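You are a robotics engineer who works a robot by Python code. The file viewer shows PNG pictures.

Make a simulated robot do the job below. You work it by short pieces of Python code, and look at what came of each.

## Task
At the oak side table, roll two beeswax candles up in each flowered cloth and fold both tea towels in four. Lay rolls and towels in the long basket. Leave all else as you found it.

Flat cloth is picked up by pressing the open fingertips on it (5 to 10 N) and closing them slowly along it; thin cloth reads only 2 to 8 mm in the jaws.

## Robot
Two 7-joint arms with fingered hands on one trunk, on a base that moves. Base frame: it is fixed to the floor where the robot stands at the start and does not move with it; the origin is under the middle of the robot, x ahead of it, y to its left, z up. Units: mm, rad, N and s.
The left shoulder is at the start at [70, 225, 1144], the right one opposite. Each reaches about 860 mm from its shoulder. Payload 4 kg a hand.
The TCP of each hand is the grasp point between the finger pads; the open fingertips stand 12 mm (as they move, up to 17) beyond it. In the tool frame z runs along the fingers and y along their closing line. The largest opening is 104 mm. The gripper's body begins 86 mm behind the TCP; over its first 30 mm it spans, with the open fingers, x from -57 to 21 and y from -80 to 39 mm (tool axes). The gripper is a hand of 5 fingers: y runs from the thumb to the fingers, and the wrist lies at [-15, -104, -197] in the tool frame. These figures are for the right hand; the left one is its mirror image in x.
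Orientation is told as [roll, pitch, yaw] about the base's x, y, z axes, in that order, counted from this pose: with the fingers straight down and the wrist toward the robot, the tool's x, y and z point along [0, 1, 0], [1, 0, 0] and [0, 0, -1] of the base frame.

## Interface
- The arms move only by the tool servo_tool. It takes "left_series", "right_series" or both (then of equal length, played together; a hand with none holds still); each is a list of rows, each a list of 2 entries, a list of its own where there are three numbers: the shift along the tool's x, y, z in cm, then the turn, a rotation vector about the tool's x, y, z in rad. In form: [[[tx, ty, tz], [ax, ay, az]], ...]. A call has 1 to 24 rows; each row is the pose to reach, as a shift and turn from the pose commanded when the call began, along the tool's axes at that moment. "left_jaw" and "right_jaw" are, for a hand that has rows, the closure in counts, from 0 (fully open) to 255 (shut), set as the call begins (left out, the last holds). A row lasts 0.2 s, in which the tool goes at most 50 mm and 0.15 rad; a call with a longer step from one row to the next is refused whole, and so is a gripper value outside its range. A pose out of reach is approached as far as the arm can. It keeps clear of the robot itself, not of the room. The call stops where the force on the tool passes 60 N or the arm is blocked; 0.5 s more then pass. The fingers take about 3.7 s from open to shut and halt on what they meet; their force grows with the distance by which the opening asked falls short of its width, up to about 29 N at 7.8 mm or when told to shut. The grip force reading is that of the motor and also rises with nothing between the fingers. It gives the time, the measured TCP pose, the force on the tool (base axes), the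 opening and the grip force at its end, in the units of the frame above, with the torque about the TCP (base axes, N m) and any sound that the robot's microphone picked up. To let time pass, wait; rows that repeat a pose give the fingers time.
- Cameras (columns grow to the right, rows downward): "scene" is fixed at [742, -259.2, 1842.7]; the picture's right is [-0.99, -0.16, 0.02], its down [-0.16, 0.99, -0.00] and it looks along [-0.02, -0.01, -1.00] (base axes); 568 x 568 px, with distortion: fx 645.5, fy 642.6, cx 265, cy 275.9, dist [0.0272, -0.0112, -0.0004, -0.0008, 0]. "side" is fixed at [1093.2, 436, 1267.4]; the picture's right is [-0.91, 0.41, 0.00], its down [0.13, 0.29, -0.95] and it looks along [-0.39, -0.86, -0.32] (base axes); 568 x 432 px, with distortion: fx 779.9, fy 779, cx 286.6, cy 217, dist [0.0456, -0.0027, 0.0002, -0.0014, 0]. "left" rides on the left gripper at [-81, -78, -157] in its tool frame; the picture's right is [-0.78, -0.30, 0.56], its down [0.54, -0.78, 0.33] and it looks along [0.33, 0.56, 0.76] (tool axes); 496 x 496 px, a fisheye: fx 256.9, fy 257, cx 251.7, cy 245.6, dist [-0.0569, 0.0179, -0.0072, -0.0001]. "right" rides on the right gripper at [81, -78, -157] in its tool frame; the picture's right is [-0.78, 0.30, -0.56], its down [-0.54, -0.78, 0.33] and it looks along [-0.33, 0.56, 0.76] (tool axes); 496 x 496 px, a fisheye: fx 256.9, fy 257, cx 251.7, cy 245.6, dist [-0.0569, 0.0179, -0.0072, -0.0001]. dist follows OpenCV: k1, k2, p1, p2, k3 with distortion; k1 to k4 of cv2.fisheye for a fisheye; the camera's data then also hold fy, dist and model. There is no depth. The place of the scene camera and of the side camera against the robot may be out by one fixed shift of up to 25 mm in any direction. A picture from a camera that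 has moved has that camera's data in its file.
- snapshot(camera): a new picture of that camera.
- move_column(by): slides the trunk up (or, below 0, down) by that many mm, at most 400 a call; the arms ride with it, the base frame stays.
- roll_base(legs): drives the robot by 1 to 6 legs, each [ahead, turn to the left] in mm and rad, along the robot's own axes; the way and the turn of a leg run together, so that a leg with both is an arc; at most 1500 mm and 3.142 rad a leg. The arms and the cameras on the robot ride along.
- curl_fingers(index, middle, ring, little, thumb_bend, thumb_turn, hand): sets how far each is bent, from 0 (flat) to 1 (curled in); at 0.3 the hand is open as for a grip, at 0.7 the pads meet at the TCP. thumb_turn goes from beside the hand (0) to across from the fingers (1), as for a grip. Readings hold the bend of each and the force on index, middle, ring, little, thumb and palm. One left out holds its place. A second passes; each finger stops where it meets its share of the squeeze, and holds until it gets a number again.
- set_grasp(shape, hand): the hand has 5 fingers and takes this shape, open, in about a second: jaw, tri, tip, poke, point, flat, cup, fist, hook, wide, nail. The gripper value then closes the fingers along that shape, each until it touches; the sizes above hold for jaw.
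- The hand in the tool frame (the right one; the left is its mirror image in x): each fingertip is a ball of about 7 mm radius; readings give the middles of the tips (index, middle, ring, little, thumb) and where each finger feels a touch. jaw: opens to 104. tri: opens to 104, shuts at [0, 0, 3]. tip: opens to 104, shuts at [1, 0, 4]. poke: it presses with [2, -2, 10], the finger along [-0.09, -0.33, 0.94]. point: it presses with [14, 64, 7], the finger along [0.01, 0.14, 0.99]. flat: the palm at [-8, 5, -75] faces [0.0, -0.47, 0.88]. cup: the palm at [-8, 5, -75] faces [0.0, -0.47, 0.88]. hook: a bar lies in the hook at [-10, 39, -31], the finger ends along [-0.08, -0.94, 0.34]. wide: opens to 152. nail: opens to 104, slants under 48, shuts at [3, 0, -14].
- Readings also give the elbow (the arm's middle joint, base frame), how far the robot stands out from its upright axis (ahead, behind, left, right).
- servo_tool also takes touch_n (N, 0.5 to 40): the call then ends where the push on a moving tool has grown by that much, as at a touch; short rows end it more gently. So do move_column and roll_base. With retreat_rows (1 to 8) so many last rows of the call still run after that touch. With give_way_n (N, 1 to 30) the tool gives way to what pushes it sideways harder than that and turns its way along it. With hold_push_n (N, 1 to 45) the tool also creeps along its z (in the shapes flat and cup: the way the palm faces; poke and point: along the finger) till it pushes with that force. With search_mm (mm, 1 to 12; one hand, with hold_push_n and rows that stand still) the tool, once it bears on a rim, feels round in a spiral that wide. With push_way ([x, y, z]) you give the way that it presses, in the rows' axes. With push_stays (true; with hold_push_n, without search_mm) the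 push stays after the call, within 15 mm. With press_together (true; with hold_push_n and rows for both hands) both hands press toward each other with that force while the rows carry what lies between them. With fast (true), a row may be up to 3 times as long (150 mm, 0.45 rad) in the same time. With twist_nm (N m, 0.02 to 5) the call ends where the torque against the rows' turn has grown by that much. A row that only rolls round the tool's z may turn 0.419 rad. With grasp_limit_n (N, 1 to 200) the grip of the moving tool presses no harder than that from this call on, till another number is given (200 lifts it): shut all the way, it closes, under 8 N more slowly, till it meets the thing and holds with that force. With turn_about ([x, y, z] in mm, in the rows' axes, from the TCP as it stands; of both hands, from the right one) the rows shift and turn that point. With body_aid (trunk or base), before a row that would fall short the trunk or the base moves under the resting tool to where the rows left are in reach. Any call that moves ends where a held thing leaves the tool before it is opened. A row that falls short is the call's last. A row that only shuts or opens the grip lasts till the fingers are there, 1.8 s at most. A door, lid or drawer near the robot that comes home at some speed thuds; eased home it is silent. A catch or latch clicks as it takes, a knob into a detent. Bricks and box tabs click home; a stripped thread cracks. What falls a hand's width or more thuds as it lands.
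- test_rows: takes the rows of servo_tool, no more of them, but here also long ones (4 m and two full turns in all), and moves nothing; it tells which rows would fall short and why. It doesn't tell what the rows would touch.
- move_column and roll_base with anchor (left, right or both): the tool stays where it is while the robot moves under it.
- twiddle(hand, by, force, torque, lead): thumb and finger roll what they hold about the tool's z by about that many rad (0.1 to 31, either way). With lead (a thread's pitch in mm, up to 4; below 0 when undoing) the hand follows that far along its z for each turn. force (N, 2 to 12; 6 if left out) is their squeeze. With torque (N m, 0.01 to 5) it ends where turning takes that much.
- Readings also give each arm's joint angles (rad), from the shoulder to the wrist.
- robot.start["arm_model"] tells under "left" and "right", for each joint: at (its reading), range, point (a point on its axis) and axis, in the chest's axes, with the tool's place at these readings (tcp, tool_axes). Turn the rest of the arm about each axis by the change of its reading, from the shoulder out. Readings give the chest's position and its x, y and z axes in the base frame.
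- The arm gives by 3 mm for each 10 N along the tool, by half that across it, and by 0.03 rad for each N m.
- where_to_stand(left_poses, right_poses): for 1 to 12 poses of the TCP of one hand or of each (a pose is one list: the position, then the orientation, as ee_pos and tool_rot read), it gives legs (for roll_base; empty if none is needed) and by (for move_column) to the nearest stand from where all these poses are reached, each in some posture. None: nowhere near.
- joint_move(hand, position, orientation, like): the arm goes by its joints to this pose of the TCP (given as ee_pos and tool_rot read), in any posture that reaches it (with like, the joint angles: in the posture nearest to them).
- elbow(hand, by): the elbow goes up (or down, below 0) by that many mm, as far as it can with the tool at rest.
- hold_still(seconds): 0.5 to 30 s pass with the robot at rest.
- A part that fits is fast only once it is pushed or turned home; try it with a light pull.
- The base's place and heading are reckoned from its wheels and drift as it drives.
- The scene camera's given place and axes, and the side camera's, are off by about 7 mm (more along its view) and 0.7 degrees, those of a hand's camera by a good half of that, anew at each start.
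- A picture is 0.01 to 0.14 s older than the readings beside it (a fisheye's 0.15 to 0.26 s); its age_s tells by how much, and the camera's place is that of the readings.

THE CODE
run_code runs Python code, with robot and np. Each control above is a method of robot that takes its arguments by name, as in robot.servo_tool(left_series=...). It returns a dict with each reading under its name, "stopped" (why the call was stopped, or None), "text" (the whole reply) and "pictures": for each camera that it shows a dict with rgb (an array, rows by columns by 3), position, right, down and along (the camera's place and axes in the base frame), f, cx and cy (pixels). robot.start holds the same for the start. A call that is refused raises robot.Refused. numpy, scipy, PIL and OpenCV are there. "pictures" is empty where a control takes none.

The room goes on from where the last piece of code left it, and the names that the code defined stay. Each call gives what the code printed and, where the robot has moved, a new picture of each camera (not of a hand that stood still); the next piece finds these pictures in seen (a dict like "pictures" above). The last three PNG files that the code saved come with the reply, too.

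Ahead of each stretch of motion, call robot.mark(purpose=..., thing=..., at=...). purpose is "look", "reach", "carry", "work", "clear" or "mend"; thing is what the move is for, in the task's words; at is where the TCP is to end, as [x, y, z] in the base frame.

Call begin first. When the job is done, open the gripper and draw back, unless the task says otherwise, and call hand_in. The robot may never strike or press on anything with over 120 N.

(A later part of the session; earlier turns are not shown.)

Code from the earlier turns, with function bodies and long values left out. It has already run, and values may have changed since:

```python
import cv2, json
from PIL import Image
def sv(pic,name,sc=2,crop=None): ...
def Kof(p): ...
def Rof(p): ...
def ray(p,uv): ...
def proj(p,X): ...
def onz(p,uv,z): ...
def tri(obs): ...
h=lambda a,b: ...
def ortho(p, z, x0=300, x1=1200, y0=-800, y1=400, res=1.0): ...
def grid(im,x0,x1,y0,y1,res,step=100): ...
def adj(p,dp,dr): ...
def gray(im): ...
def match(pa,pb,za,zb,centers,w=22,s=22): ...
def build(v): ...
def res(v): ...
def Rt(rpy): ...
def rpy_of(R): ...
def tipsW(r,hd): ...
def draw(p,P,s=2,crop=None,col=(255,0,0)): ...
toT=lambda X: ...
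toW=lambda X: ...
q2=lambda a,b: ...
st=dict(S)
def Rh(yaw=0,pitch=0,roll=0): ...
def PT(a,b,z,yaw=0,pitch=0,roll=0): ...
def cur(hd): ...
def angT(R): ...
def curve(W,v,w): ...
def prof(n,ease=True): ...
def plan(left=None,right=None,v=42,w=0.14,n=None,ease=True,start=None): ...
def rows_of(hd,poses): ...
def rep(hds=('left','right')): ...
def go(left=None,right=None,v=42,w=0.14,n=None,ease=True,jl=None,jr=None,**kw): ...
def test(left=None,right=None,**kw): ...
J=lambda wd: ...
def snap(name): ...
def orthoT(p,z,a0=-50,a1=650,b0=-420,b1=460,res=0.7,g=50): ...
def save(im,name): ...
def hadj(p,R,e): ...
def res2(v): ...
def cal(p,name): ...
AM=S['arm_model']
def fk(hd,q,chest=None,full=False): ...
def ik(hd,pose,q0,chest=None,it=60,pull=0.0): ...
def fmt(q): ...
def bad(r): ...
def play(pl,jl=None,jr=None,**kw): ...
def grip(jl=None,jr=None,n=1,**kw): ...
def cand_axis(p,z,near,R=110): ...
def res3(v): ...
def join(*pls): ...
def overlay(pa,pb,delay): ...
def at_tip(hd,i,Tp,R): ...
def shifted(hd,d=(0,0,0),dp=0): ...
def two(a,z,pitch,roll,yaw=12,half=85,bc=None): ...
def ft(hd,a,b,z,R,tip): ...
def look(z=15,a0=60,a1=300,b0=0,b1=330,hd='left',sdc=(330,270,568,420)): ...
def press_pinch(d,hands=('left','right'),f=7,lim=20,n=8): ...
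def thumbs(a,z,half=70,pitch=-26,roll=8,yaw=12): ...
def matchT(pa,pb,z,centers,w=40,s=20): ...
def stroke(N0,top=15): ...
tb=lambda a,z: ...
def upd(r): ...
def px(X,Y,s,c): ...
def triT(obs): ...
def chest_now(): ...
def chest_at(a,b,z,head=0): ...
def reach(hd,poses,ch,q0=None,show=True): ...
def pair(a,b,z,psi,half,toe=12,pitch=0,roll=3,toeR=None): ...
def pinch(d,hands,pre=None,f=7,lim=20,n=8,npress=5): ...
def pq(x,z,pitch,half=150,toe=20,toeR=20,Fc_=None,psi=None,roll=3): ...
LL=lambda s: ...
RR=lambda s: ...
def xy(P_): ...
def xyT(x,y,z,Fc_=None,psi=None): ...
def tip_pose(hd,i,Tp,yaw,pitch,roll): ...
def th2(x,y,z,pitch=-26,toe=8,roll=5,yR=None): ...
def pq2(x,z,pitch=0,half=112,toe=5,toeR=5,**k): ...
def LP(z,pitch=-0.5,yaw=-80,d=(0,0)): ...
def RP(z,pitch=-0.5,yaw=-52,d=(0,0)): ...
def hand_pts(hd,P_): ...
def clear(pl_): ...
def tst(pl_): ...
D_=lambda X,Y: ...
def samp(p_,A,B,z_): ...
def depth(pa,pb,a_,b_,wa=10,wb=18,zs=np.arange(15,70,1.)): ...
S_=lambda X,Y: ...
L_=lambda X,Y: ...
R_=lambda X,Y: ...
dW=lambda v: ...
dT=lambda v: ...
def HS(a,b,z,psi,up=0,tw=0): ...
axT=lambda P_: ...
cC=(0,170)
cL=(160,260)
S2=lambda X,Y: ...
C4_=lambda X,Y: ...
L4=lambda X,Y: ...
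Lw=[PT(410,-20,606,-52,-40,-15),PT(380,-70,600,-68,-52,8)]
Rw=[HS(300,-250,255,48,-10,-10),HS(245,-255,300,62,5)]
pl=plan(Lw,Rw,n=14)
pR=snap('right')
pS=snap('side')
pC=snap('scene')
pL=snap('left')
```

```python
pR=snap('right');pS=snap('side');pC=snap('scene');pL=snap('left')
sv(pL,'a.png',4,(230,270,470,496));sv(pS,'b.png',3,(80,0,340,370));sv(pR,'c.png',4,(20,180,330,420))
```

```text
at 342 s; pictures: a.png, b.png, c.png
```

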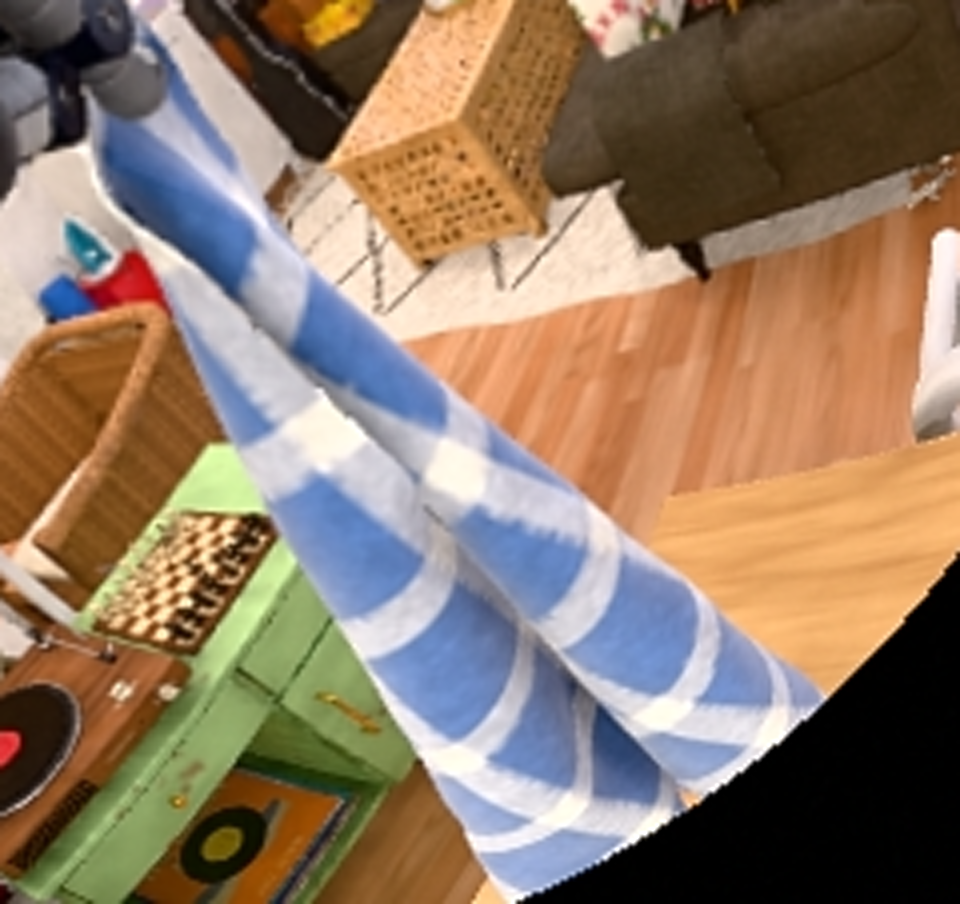

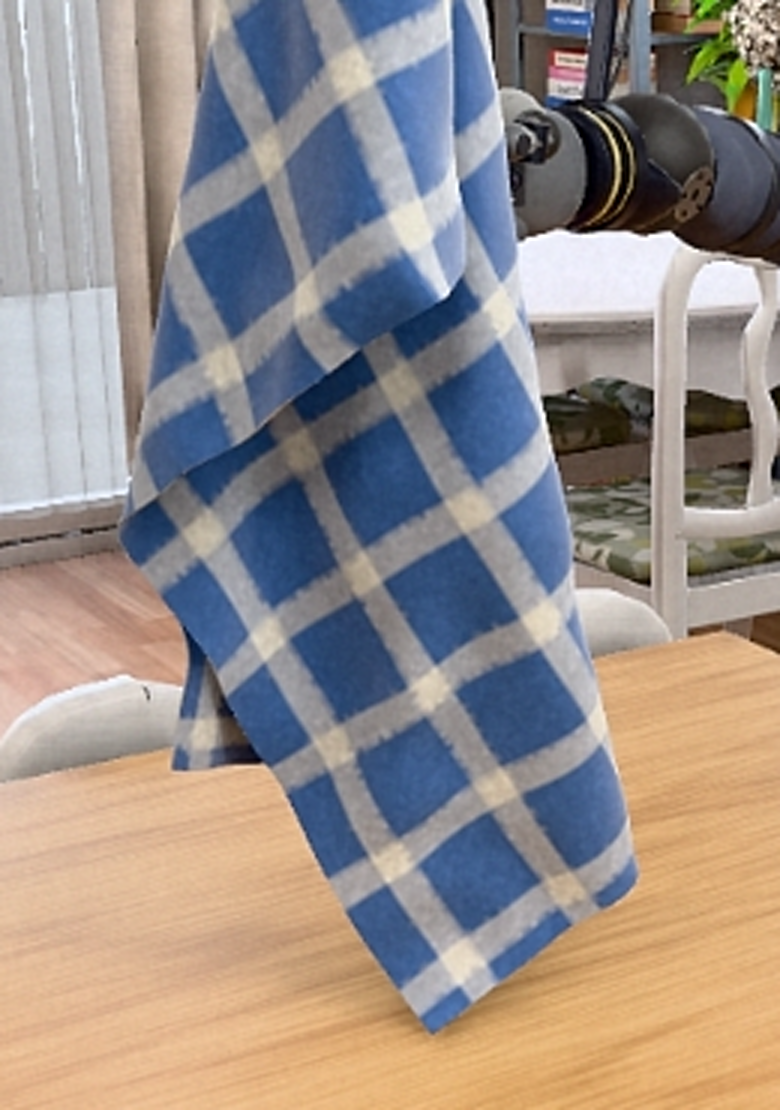

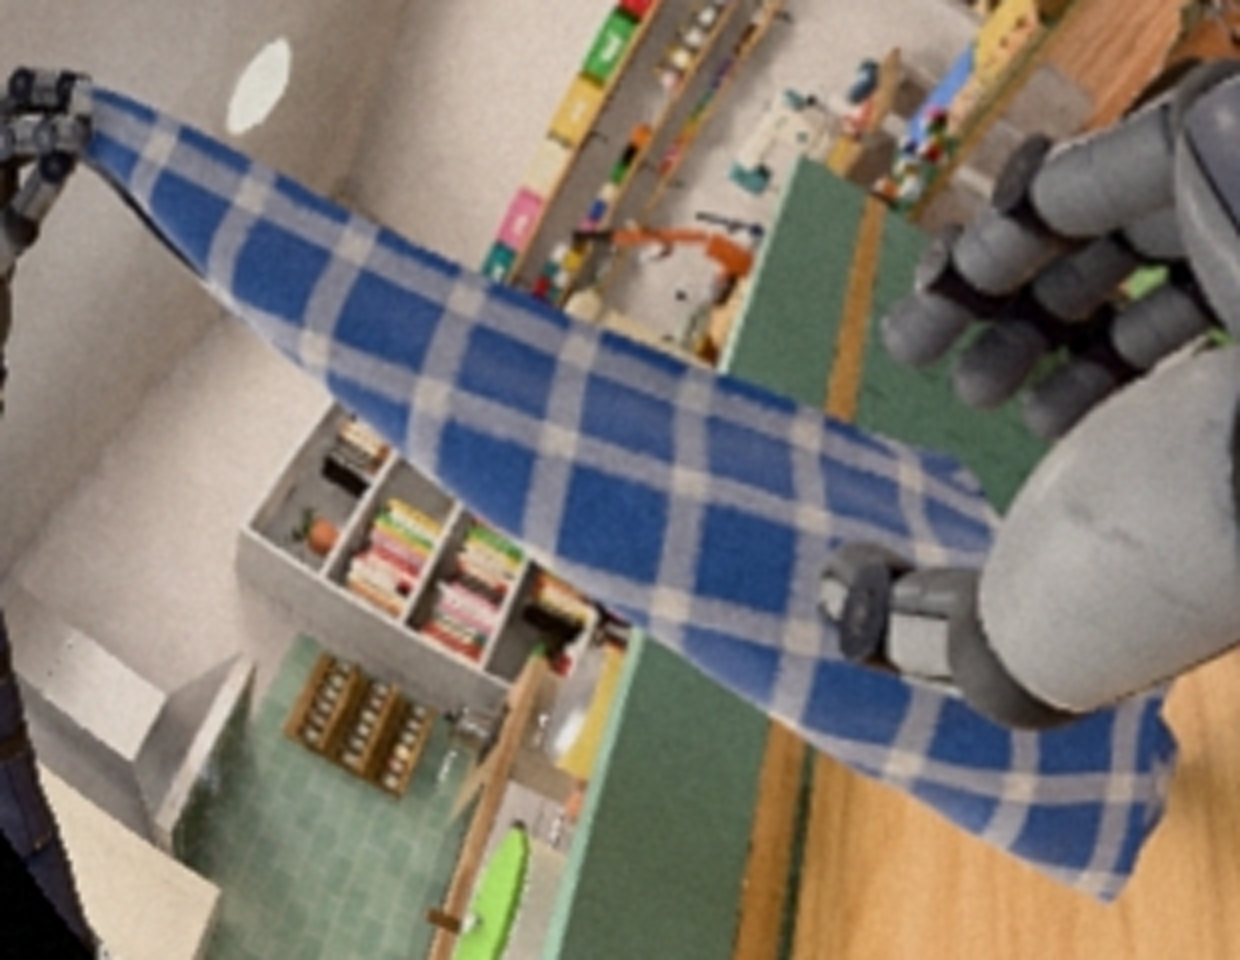

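```python
pR=snap('right');pS=snap('side');pC=snap('scene');pL=snap('left')
def mark_pts(pic,pts,name,sc,crop,col=(255,0,0)):
    im=cv2.resize(np.ascontiguousarray(pic['rgb'][crop[1]:crop[3],crop[0]:crop[2]]),None,fx=sc,fy=sc,interpolation=cv2.INTER_CUBIC)
    for lab,X in pts:
        u=np.array(proj(pic,toW(X)[None])).reshape(-1); q=(int((u[0]-crop[0]+.5)*sc),int((u[1]-crop[1]+.5)*sc))
        cv2.circle(im,q,3,col,-1); cv2.putText(im,str(lab),(q[0]+4,q[1]),cv2.FONT_HERSHEY_SIMPLEX,.45,col,1)
    Image.fromarray(im).save(name)
S3=lambda X,Y:px(X,Y,3,(80,0))
pts_=[]
for nm,uv in (('t',S3(638,880)),('m',S3(572,560)),('u',S3(520,270))):
    d=ray(pS,uv);o=np.array(pS['position'])
    for s in range(780,960,20): pts_.append((f'{nm}{s}',toT(o+d*s)))
mark_pts(pC,pts_,'a.png',8,(170,130,300,260))
for l,X in pts_: print(l,np.round(X),end='; ')
sv(pS,'b.png',3,(80,0,340,370))
```

```text
t780 [360.  61.  96.]; t800 [350.  46.  88.]; t820 [340.  30.  80.]; t840 [329.  15.  72.]; t860 [319.   0.  64.]; t880 [309. -15.  56.]; t900 [299. -30.  47.]; t920 [289. -45.  39.]; t940 [279. -61.  31.]; m780 [358.  18. 196.]; m800 [348.   2. 191.]; m820 [338. -14. 185.]; m840 [327. -30. 180.]; m860 [317. -47. 174.]; m880 [307. -63. 168.]; m900 [297. -79. 163.]; m920 [287. -96. 157.]; m940 [ 276. -112.  152.]; u780 [361.  -8. 289.]; u800 [351. -25. 286.]; u820 [340. -42. 283.]; u840 [330. -59. 280.]; u860 [320. -76. 277.]; u880 [310. -93. 274.]; u900 [ 300. -110.  270.]; u920 [ 290. -126.  267.]; u940 [ 279. -143.  264.];
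at 343 s; pictures: a.png, b.png
```

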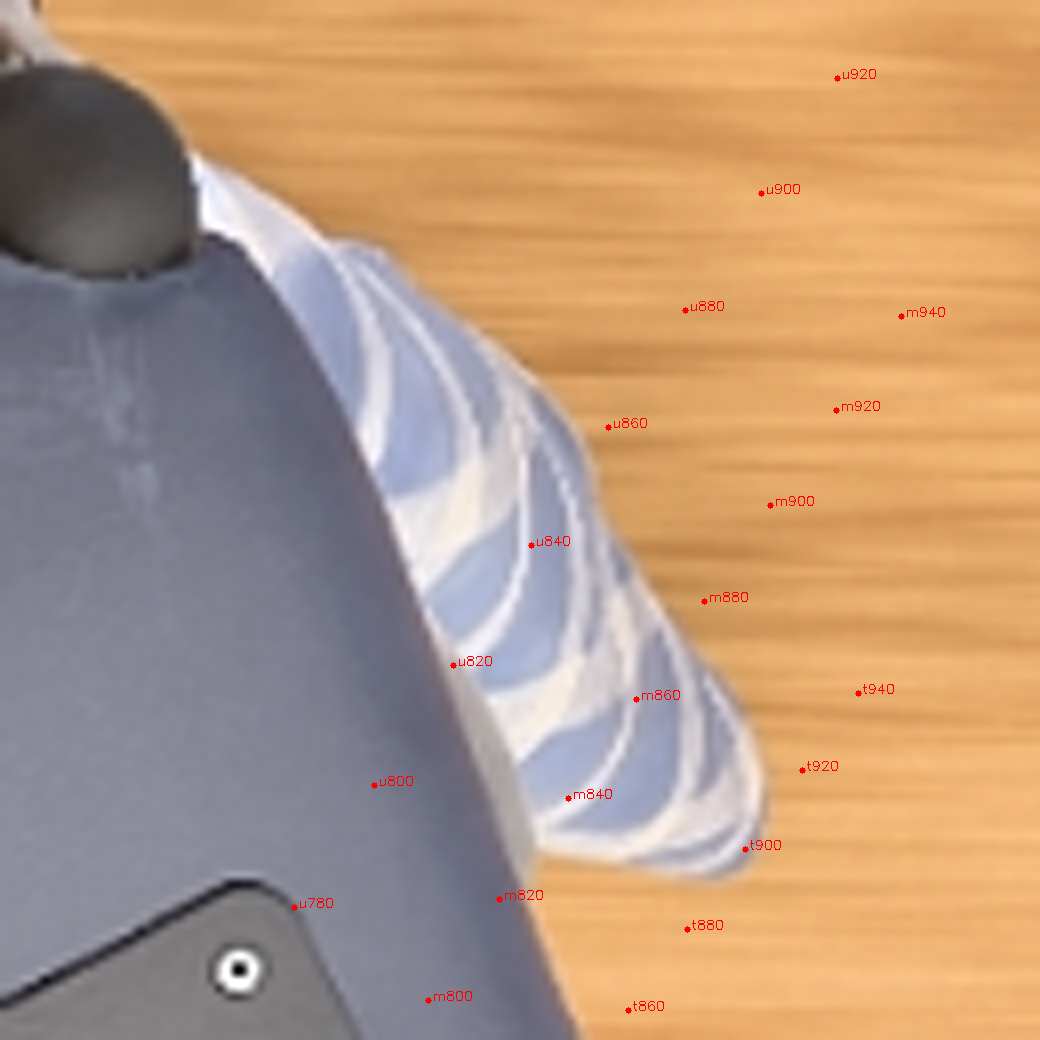

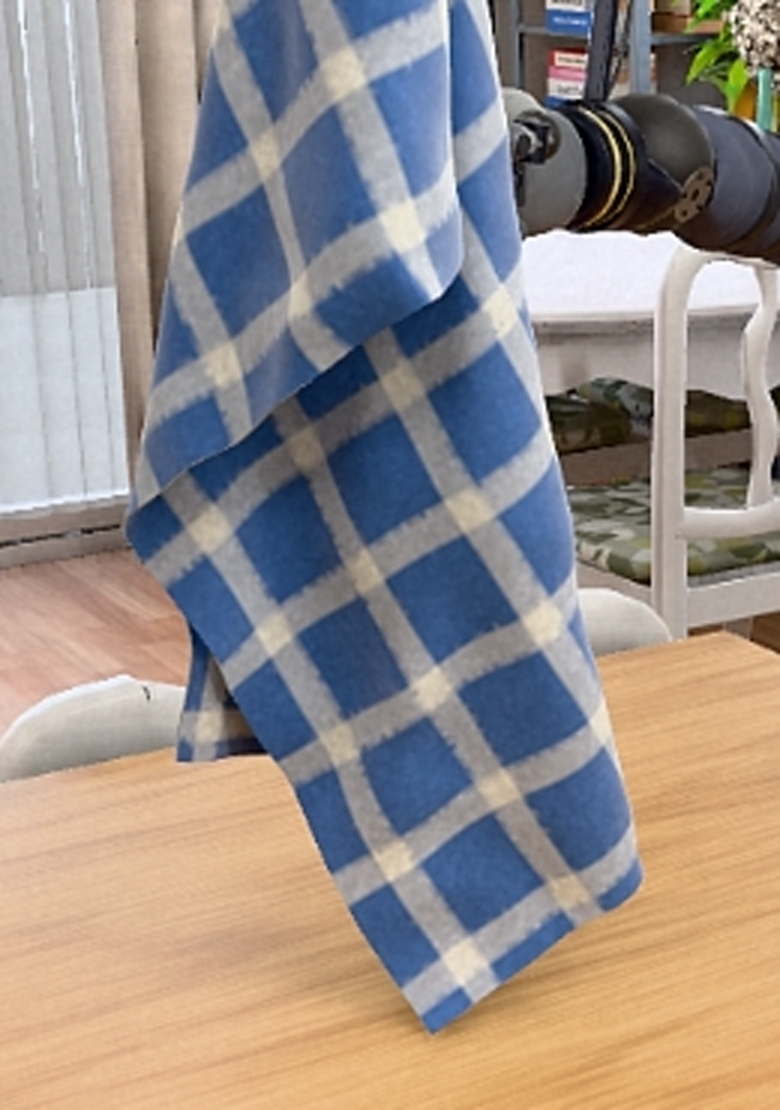

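```python
for hdg,up in ((15,-20),(22,-20),(10,-30)):
    u_=np.array([np.cos(np.radians(hdg)),np.sin(np.radians(hdg))])
    g_=np.array([348,-46])
    W_=[HS(225,-165,260,40,-10),HS(*(g_-u_*85),190+85*np.tan(np.radians(-up))*.9,hdg+3,up),HS(*g_,190,hdg,up)]
    pl=plan(right=W_,n=12); print(len(pl['right']),end=' '); tst(pl)
    q=reach('right',[pl['right'][i] for i in (2,5,8,11)],None)
print(np.round(AM['right']['range'],2))
print(np.round(toT(fk('right',st['right_joint angles'],None,True)[2])))
```

```text
12 every row is in reach
right [ 227. -203.  277.] [ 0.21  0.54 -0.39  2.31  0.19 -0.75  1.96] 0.2 0.0 elbow [-213. -412.  114.]
right [ 231. -131.  247.] [ 0.19  0.1  -0.66  2.31 -0.48 -1.19  1.93] 0.2 0.0 elbow [-180. -271.   69.]
right [278. -61. 211.] [ 0.23 -0.26 -0.81  1.91 -0.97 -1.32  2.08] 0.0 0.0 elbow [-144. -160.   86.]
right [348. -46. 190.] [ 0.37 -0.34 -0.74  1.58 -1.   -1.23  2.23] 0.1 0.0 elbow [-100. -145.  110.]
12 every row is in reach
right [ 227. -208.  280.] [ 0.21  0.56 -0.38  2.31  0.22 -0.71  1.96] 0.1 0.0 elbow [-215. -418.  118.]
right [ 232. -135.  247.] [ 0.2   0.14 -0.64  2.32 -0.4  -1.16  1.92] 0.1 0.0 elbow [-180. -287.   71.]
right [285. -67. 210.] [ 0.26 -0.17 -0.78  1.96 -0.79 -1.26  2.01] 0.0 0.0 elbow [-140. -189.   82.]
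right [348. -46. 190.] [ 0.37 -0.26 -0.74  1.66 -0.85 -1.16  2.15] 0.1 0.0 elbow [-101. -169.  102.]
12 every row is in reach
right [ 227. -193.  270.] [ 0.19  0.47 -0.41  2.33  0.1  -0.8   1.94] 0.0 0.0 elbow [-210. -390.  101.]
right [ 231. -121.  251.] [ 0.25  0.02 -0.72  2.3  -0.55 -1.36  1.89] 0.0 0.0 elbow [-156. -252.   74.]
right [273. -57. 229.] [ 0.37 -0.34 -0.84  1.86 -0.95 -1.63  1.96] 0.0 0.0 elbow [-100. -143.  110.]
right [348. -46. 190.] [ 0.5  -0.38 -0.77  1.51 -0.92 -1.49  2.16] 0.2 0.0 elbow [ -66. -140.  132.]
[[-1.15  2.97]
 [-0.4   2.57]
 [-2.57  2.57]
 [ 0.03  2.51]
 [-2.86  2.86]
 [-2.01  2.01]
 [-3.    3.  ]]
[[-233. -166.  390.]
 [-250. -234.  390.]
 [-245. -317.  336.]
 [-215. -509.  209.]
 [-120. -476.  220.]
 [  61. -378.  267.]
 [ 111. -355.  271.]]
at 343 s; pictures: scene, side
```

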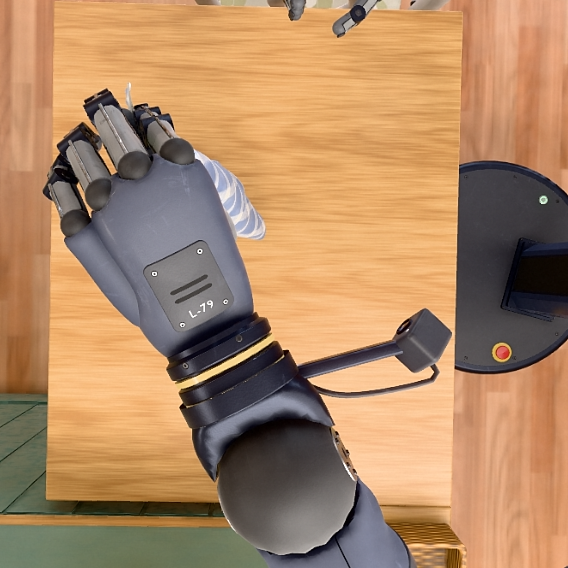

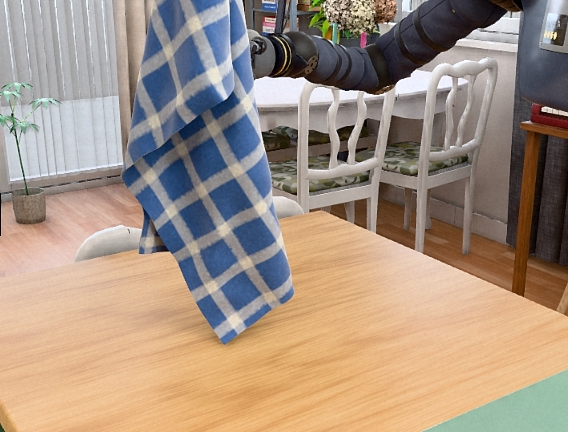

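```python
hdg,up=17,-22
u_=np.array([np.cos(np.radians(hdg)),np.sin(np.radians(hdg))]); g_=np.array([349,-46])
W_=[HS(225,-160,262,40,-12),HS(*(g_-u_*85+[0,6]),220,hdg+2,up),HS(*g_,192,hdg,up)]
pl=plan(right=W_,n=12)
robot.mark(purpose='reach',thing='near fold of the blue tea towel',at=toW([*g_,192]).tolist())
r=play(pl,jr=J(80)); rep(['right'])
sv(snap('right'),'a.png',2)
```

```text
t 345.9 stopped: None
  right T [349.12 -46.45 192.  ] ypr [-72.98  -0.11  67.9 ] F [ 0.28 -2.07  0.5 ] w 78.4 g 0.0 ff [0.1, 0.0, 0.0, 0.0, 0.0, 0.0] elbow [ -10.98 -258.67  162.4 ]
at 346 s; pictures: scene, right, side, a.png
```

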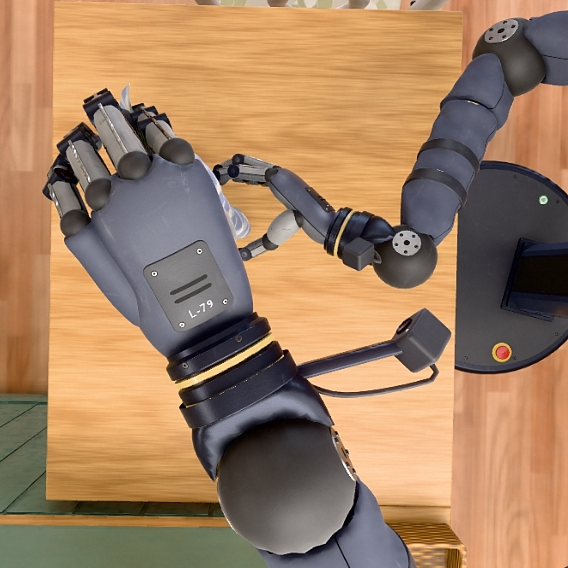

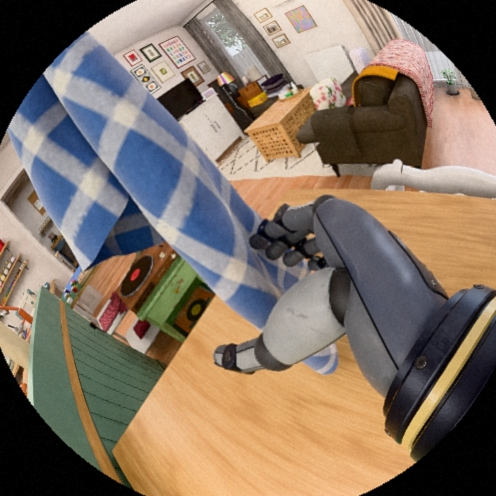

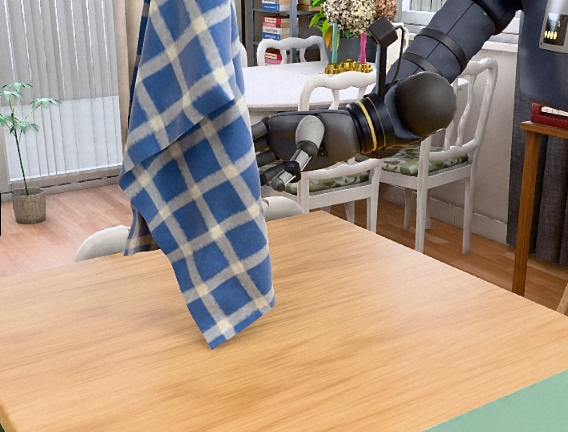

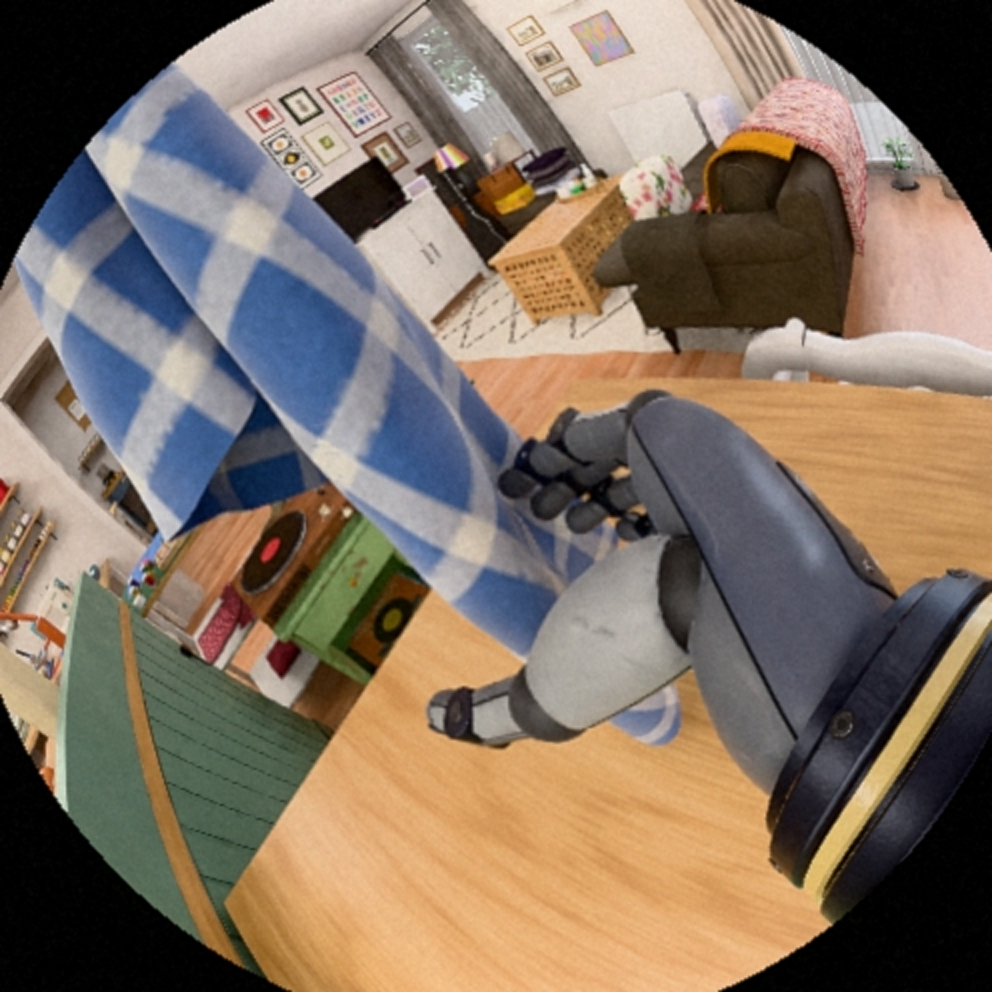

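```python
pR=snap('right');pS=snap('side');pC=snap('scene')
tp=toT(tipsW(st,'right')); print(np.round(tp))
pts_=[(k,tp[i]) for i,k in enumerate('imrlt')]+[('tcp',toT(cur('right')[0]))]
mark_pts(pC,pts_,'a.png',8,(180,140,300,270))
mark_pts(pS,pts_,'b.png',5,(170,90,340,260))
```

```text
[[ 369.  -90.  196.]
 [ 362.  -91.  180.]
 [ 354.  -95.  166.]
 [ 335. -101.  157.]
 [ 338.    1.  191.]]
at 348 s; pictures: a.png, b.png
```

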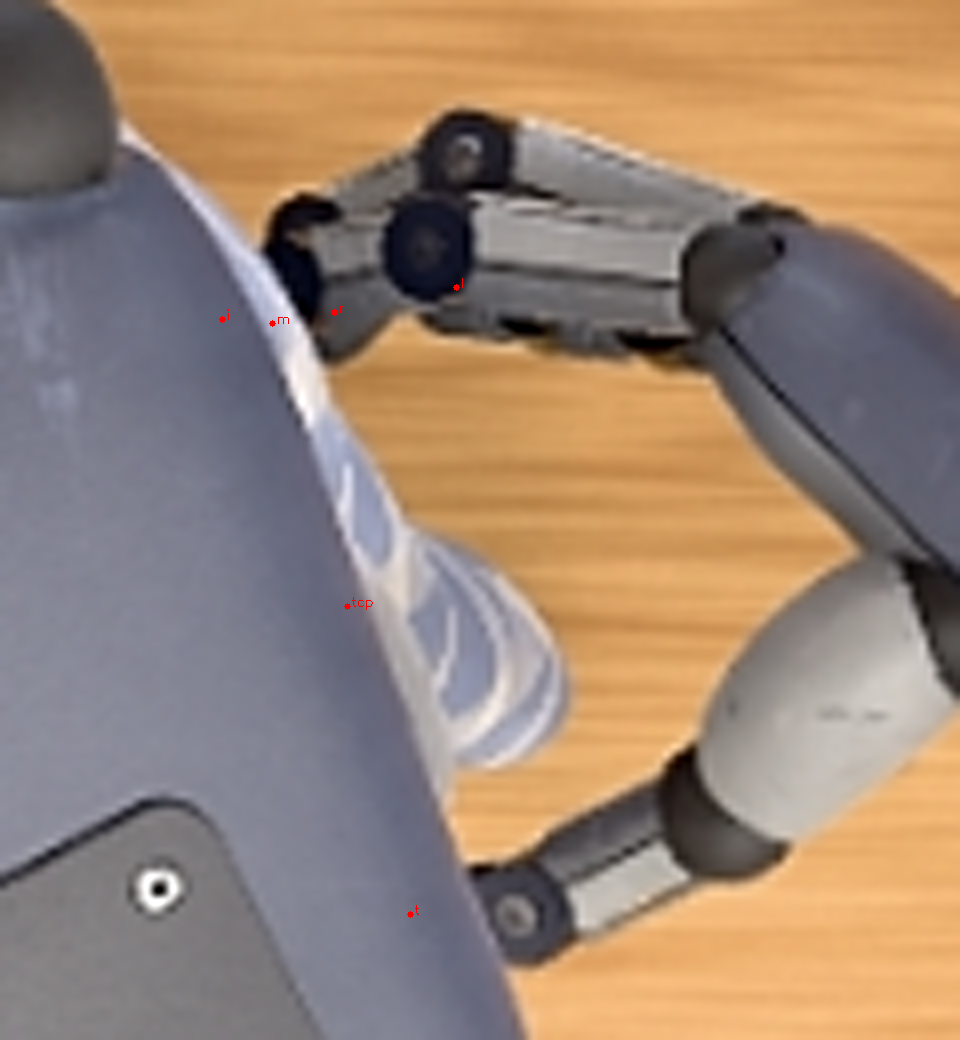

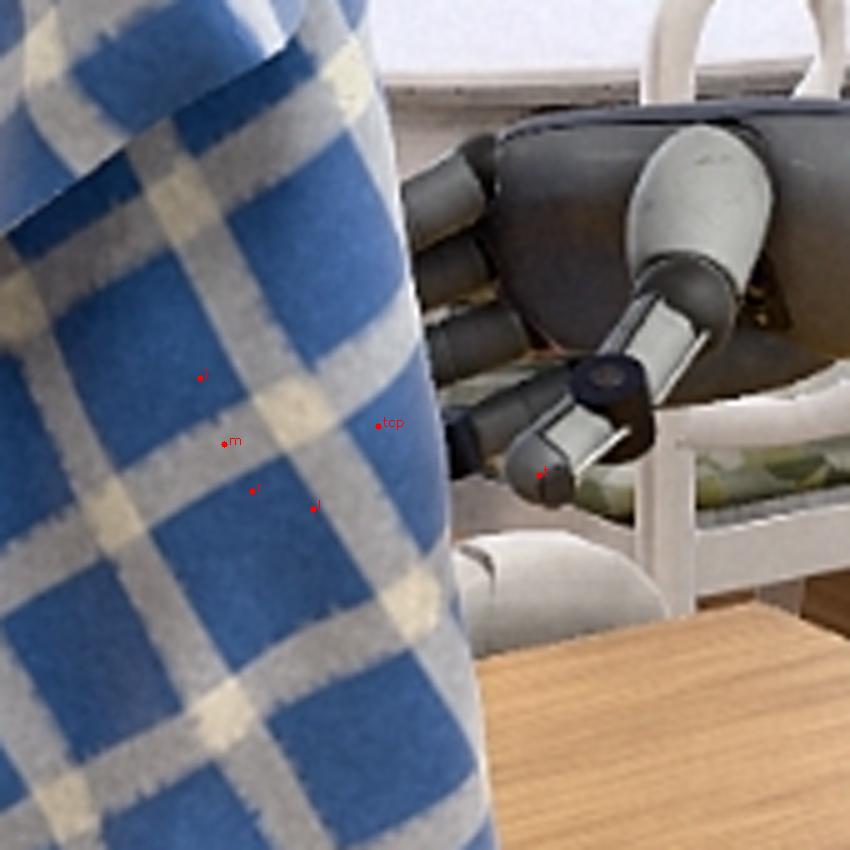

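```python
pl=plan(right=[HS(373,-43,194,-2,-15)],n=4)
pl['right']+= [pl['right'][-1]]*9
tst(pl)
robot.mark(purpose='reach',thing='near fold of the blue tea towel',at=toW([373,-43,194]).tolist())
p1={'right':pl['right'][:2]}; p2={'right':pl['right'][2:]}
r=play(pl,jr=255,grasp_limit_n=20); rep(['right'])
sv(snap('right'),'a.png',2)
```

```text
every row is in reach
t 350.9 stopped: None
  right T [372.78 -42.24 193.7 ] ypr [-91.89   0.11  75.11] F [-0.43 -2.67  0.9 ] w 0.0 g 3.6 ff [0.0, 0.0, 0.0, 0.1, 0.0, 0.0] elbow [  23.   -198.28  207.4 ]
at 351 s; pictures: scene, right, side, a.png
```

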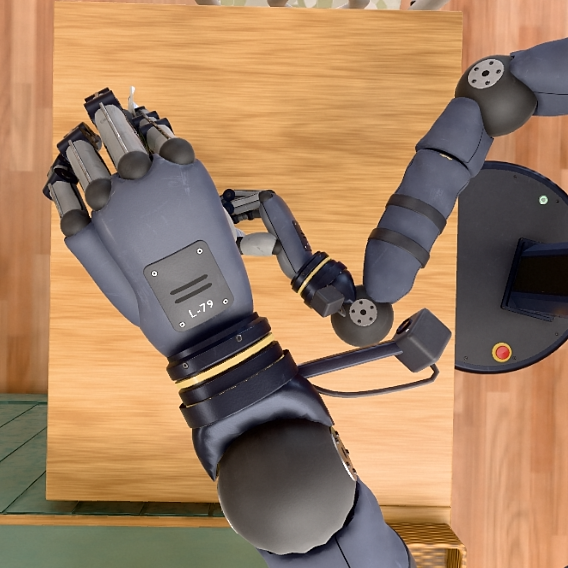

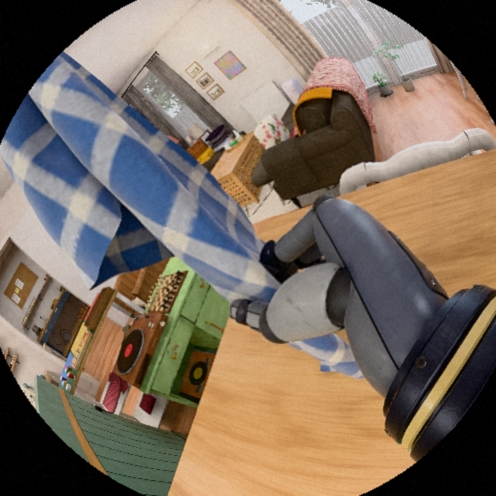

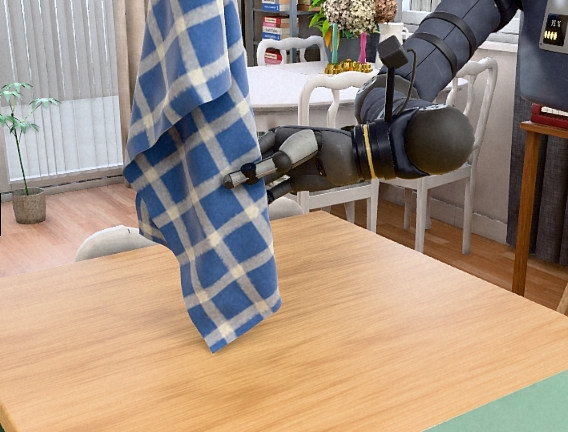

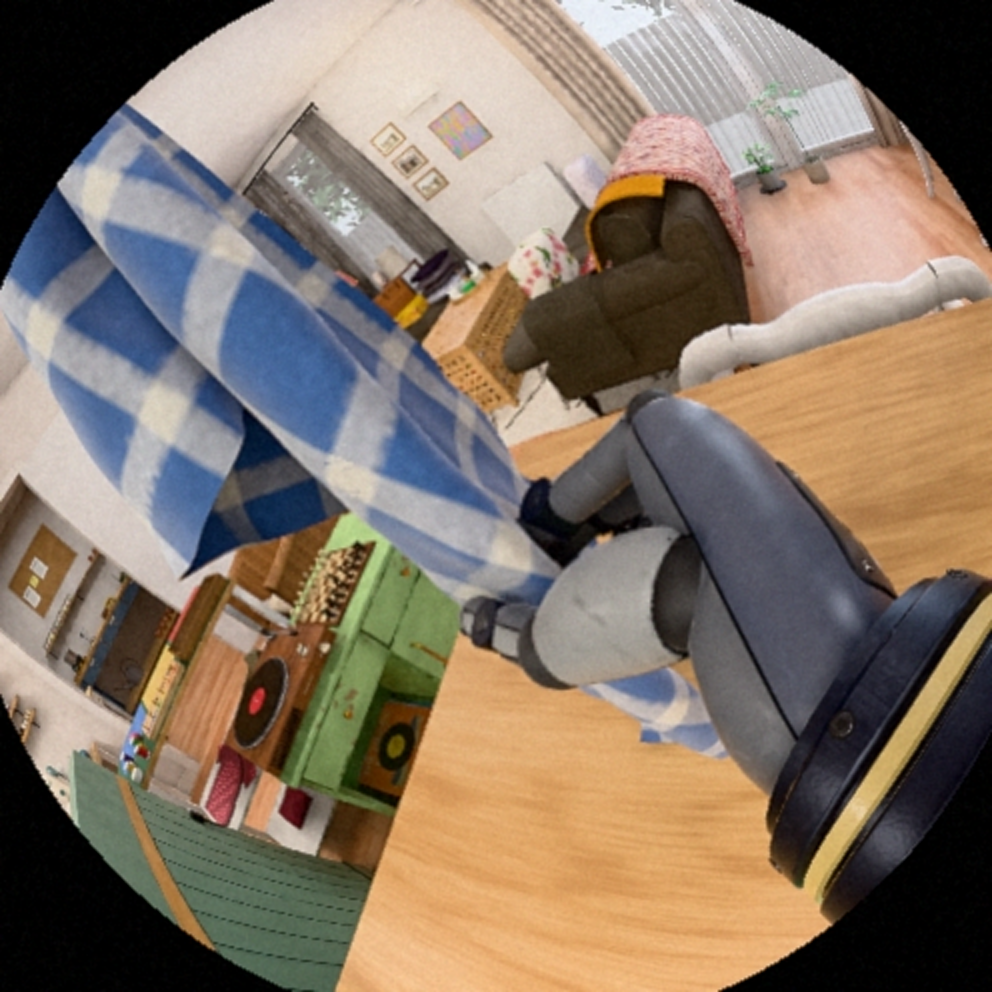

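```python
r=robot.snapshot(camera='right'); print({k:v for k,v in r.items() if 'grip' in k})
D0=np.linalg.norm(cur('left')[0]-cur('right')[0]); print(D0)
Lw=[PT(345,30,575,-68,-52,8),PT(290,135,500,-66,-52,8),PT(235,175,390,-62,-52,8)]
Rw=[HS(352,-130,225,8,-22,-22),PT(315,-205,300,-25,-25,38),PT(290,-228,385,-5,-48,10)]
pl=plan(Lw,Rw,n=16); print(len(pl['left'])); tst(pl); print(clear(pl))
print([int(np.linalg.norm(a_[0]-b_[0])) for a_,b_ in zip(pl['left'],pl['right'])])
print([np.round(angT(P_[1])).tolist() for P_ in Rw]); print([axT(P_)[0].tolist() for P_ in Rw])
```

```text
{}
407.28783433832143
16
every row is in reach
[261, 261, 258, 258, 262, 268, 271, 276, 283, 294, 309, 314, 315, 314, 313, 312]
[401, 392, 387, 384, 384, 385, 387, 390, 393, 396, 395, 396, 398, 401, 405, 406]
[[-73.0, -20.0, 66.0], [-25.0, -25.0, 38.0], [-5.0, -48.0, 10.0]]
[[0.29, 0.42, 0.86], [0.1, 0.82, 0.56], [-0.04, 0.99, 0.12]]
at 352 s; pictures: scene, side
```

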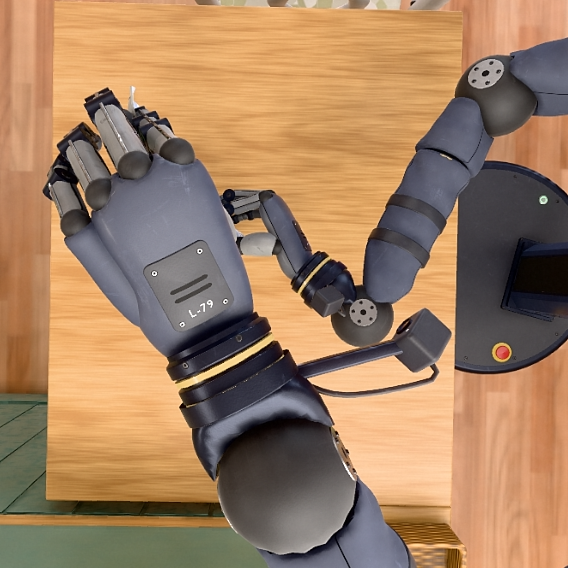

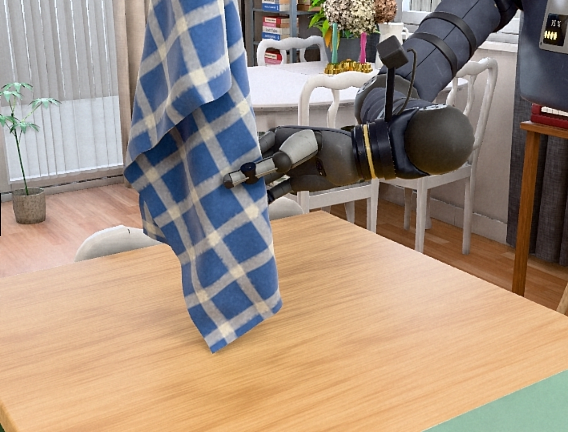

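```python
Lw[-1]=PT(235,170,390,-62,-52,8)
pl=plan(Lw,Rw,n=16)
robot.mark(purpose='work',thing='spread the blue tea towel to free its corner',at=toW([290,-228,385]).tolist())
r=play(pl); rep()
sv(snap('side'),'a.png',2); sv(snap('left'),'b.png',2)
```

```text
t 355.7 stopped: None
  left T [235.36 168.35 389.1 ] ypr [-62.21 -52.43   7.79] F [-1.33 -0.7   0.8 ] w 0.0 g 19.6 ff [0.0, 0.0, 0.0, 0.0, 0.0, 0.0] elbow [-129.41  532.01  370.4 ]
  right T [ 289.34 -228.08  385.2 ] ypr [ -4.97 -47.9    9.8 ] F [-0.14 -1.5   0.6 ] w 0.0 g 19.9 ff [0.0, 0.0, 0.1, 0.0, 0.1, 0.0] elbow [ -83.14 -519.54  381.4 ]
at 357 s; pictures: scene, right, left, side, a.png, b.png
```

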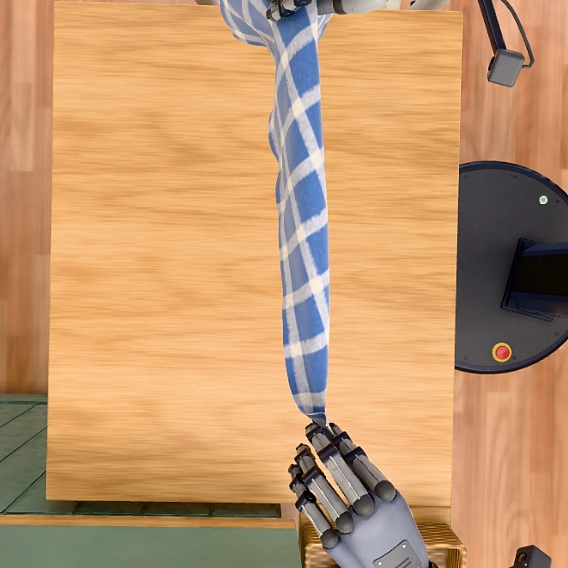

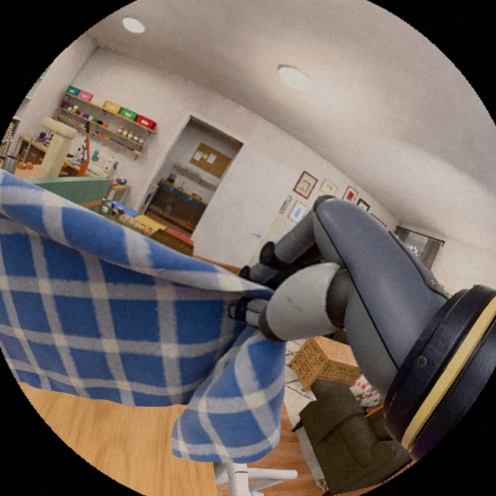

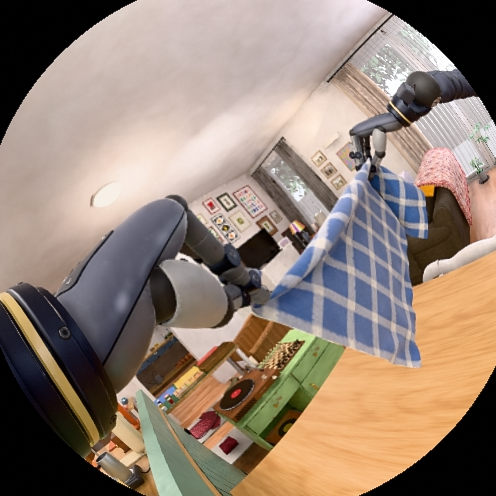

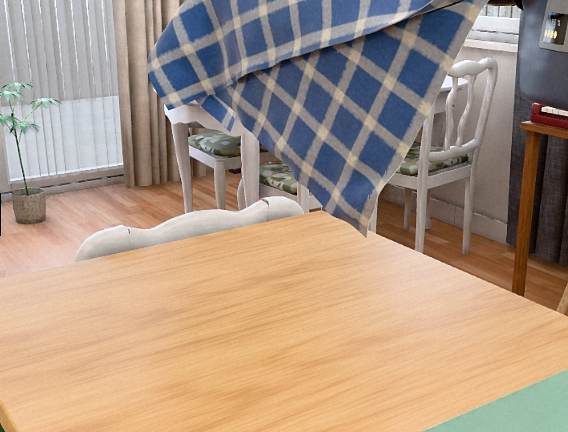

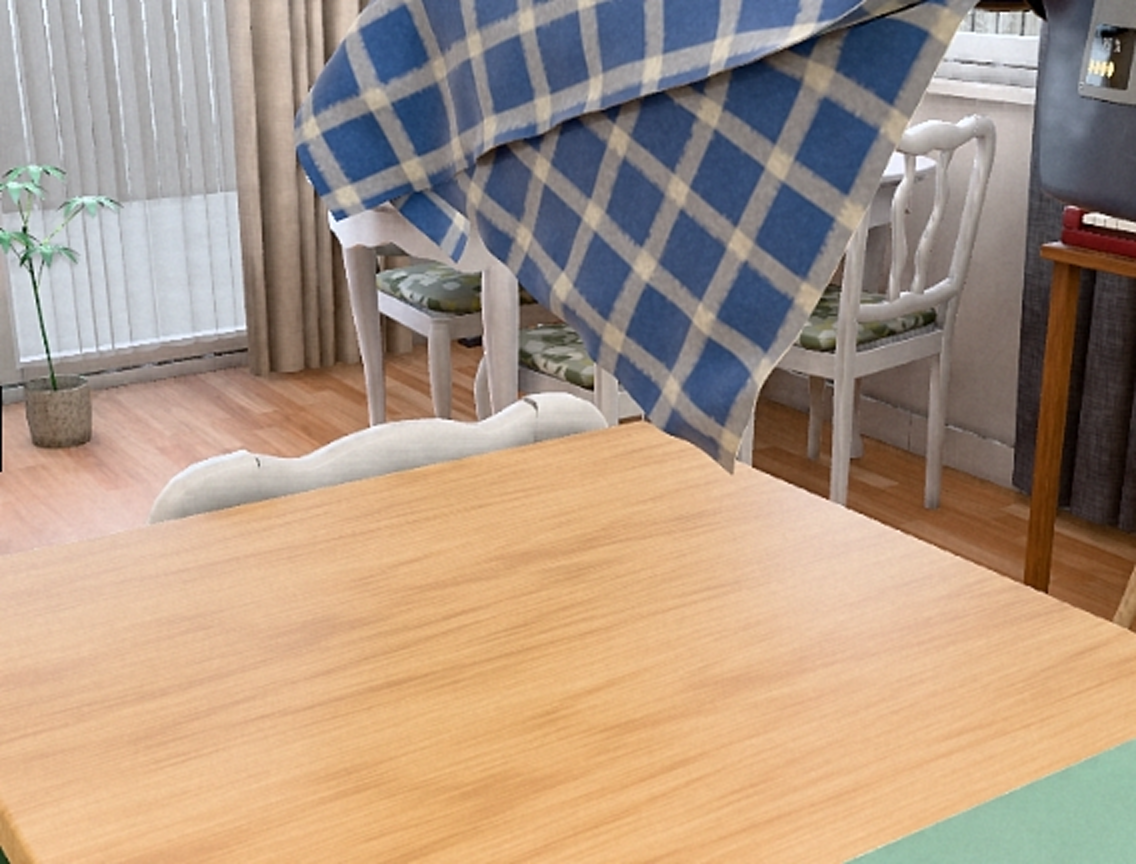

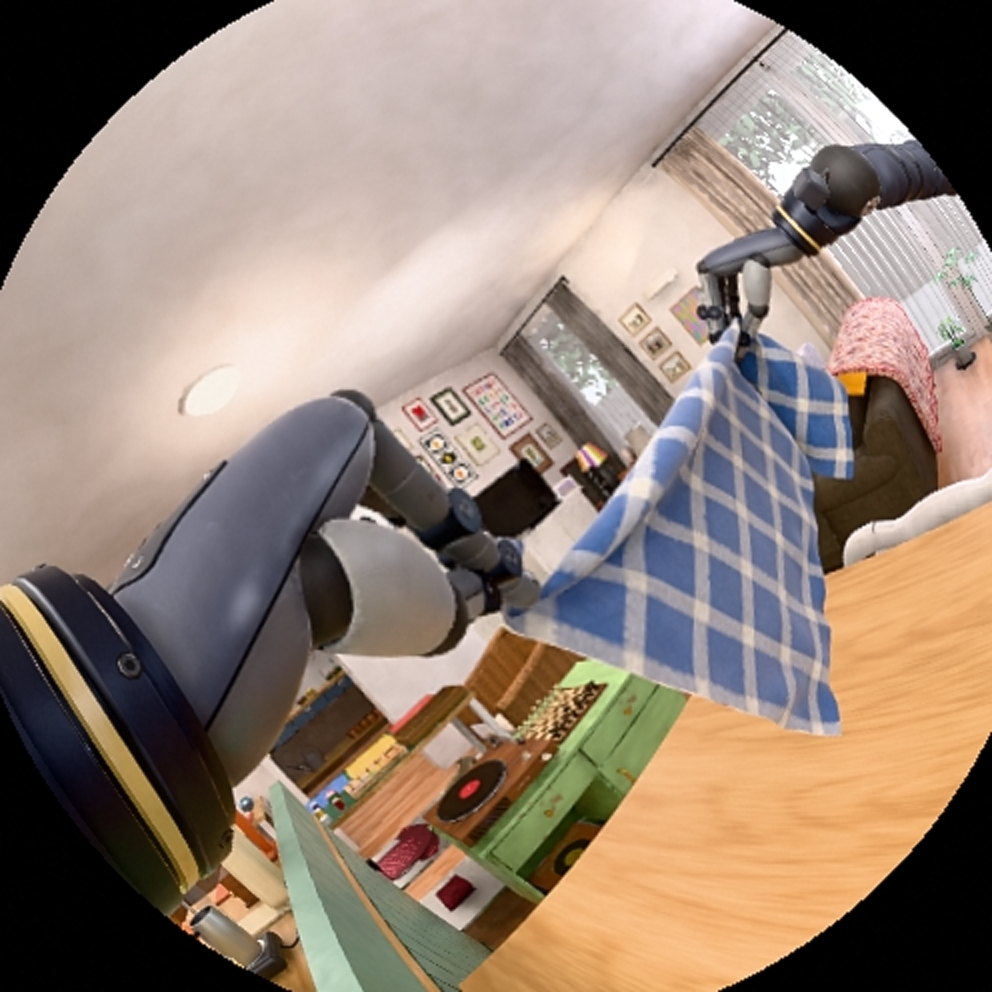

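```python
rep()
pR=snap('right');pS=snap('side');pC=snap('scene');pL=snap('left')
print('B',triT([(pS,S2(733,473)),(pL,S2(838,735))]))
sv(pS,'a.png',2); sv(pL,'b.png',2)
```

```text
t 355.7 stopped: None
  left T [235.36 168.35 389.1 ] ypr [-62.21 -52.43   7.79] F [-1.33 -0.7   0.8 ] w 0.0 g 19.6 ff [0.0, 0.0, 0.0, 0.0, 0.0, 0.0] elbow [-129.41  532.01  370.4 ]
  right T [ 289.34 -228.08  385.2 ] ypr [ -4.97 -47.9    9.8 ] F [-0.14 -1.5   0.6 ] w 0.0 g 19.9 ff [0.0, 0.0, 0.1, 0.0, 0.1, 0.0] elbow [ -83.14 -519.54  381.4 ]
B (array([250. ,  39.9, 127.9]), [0.2, 0.2])
at 357 s; pictures: a.png, b.png
```

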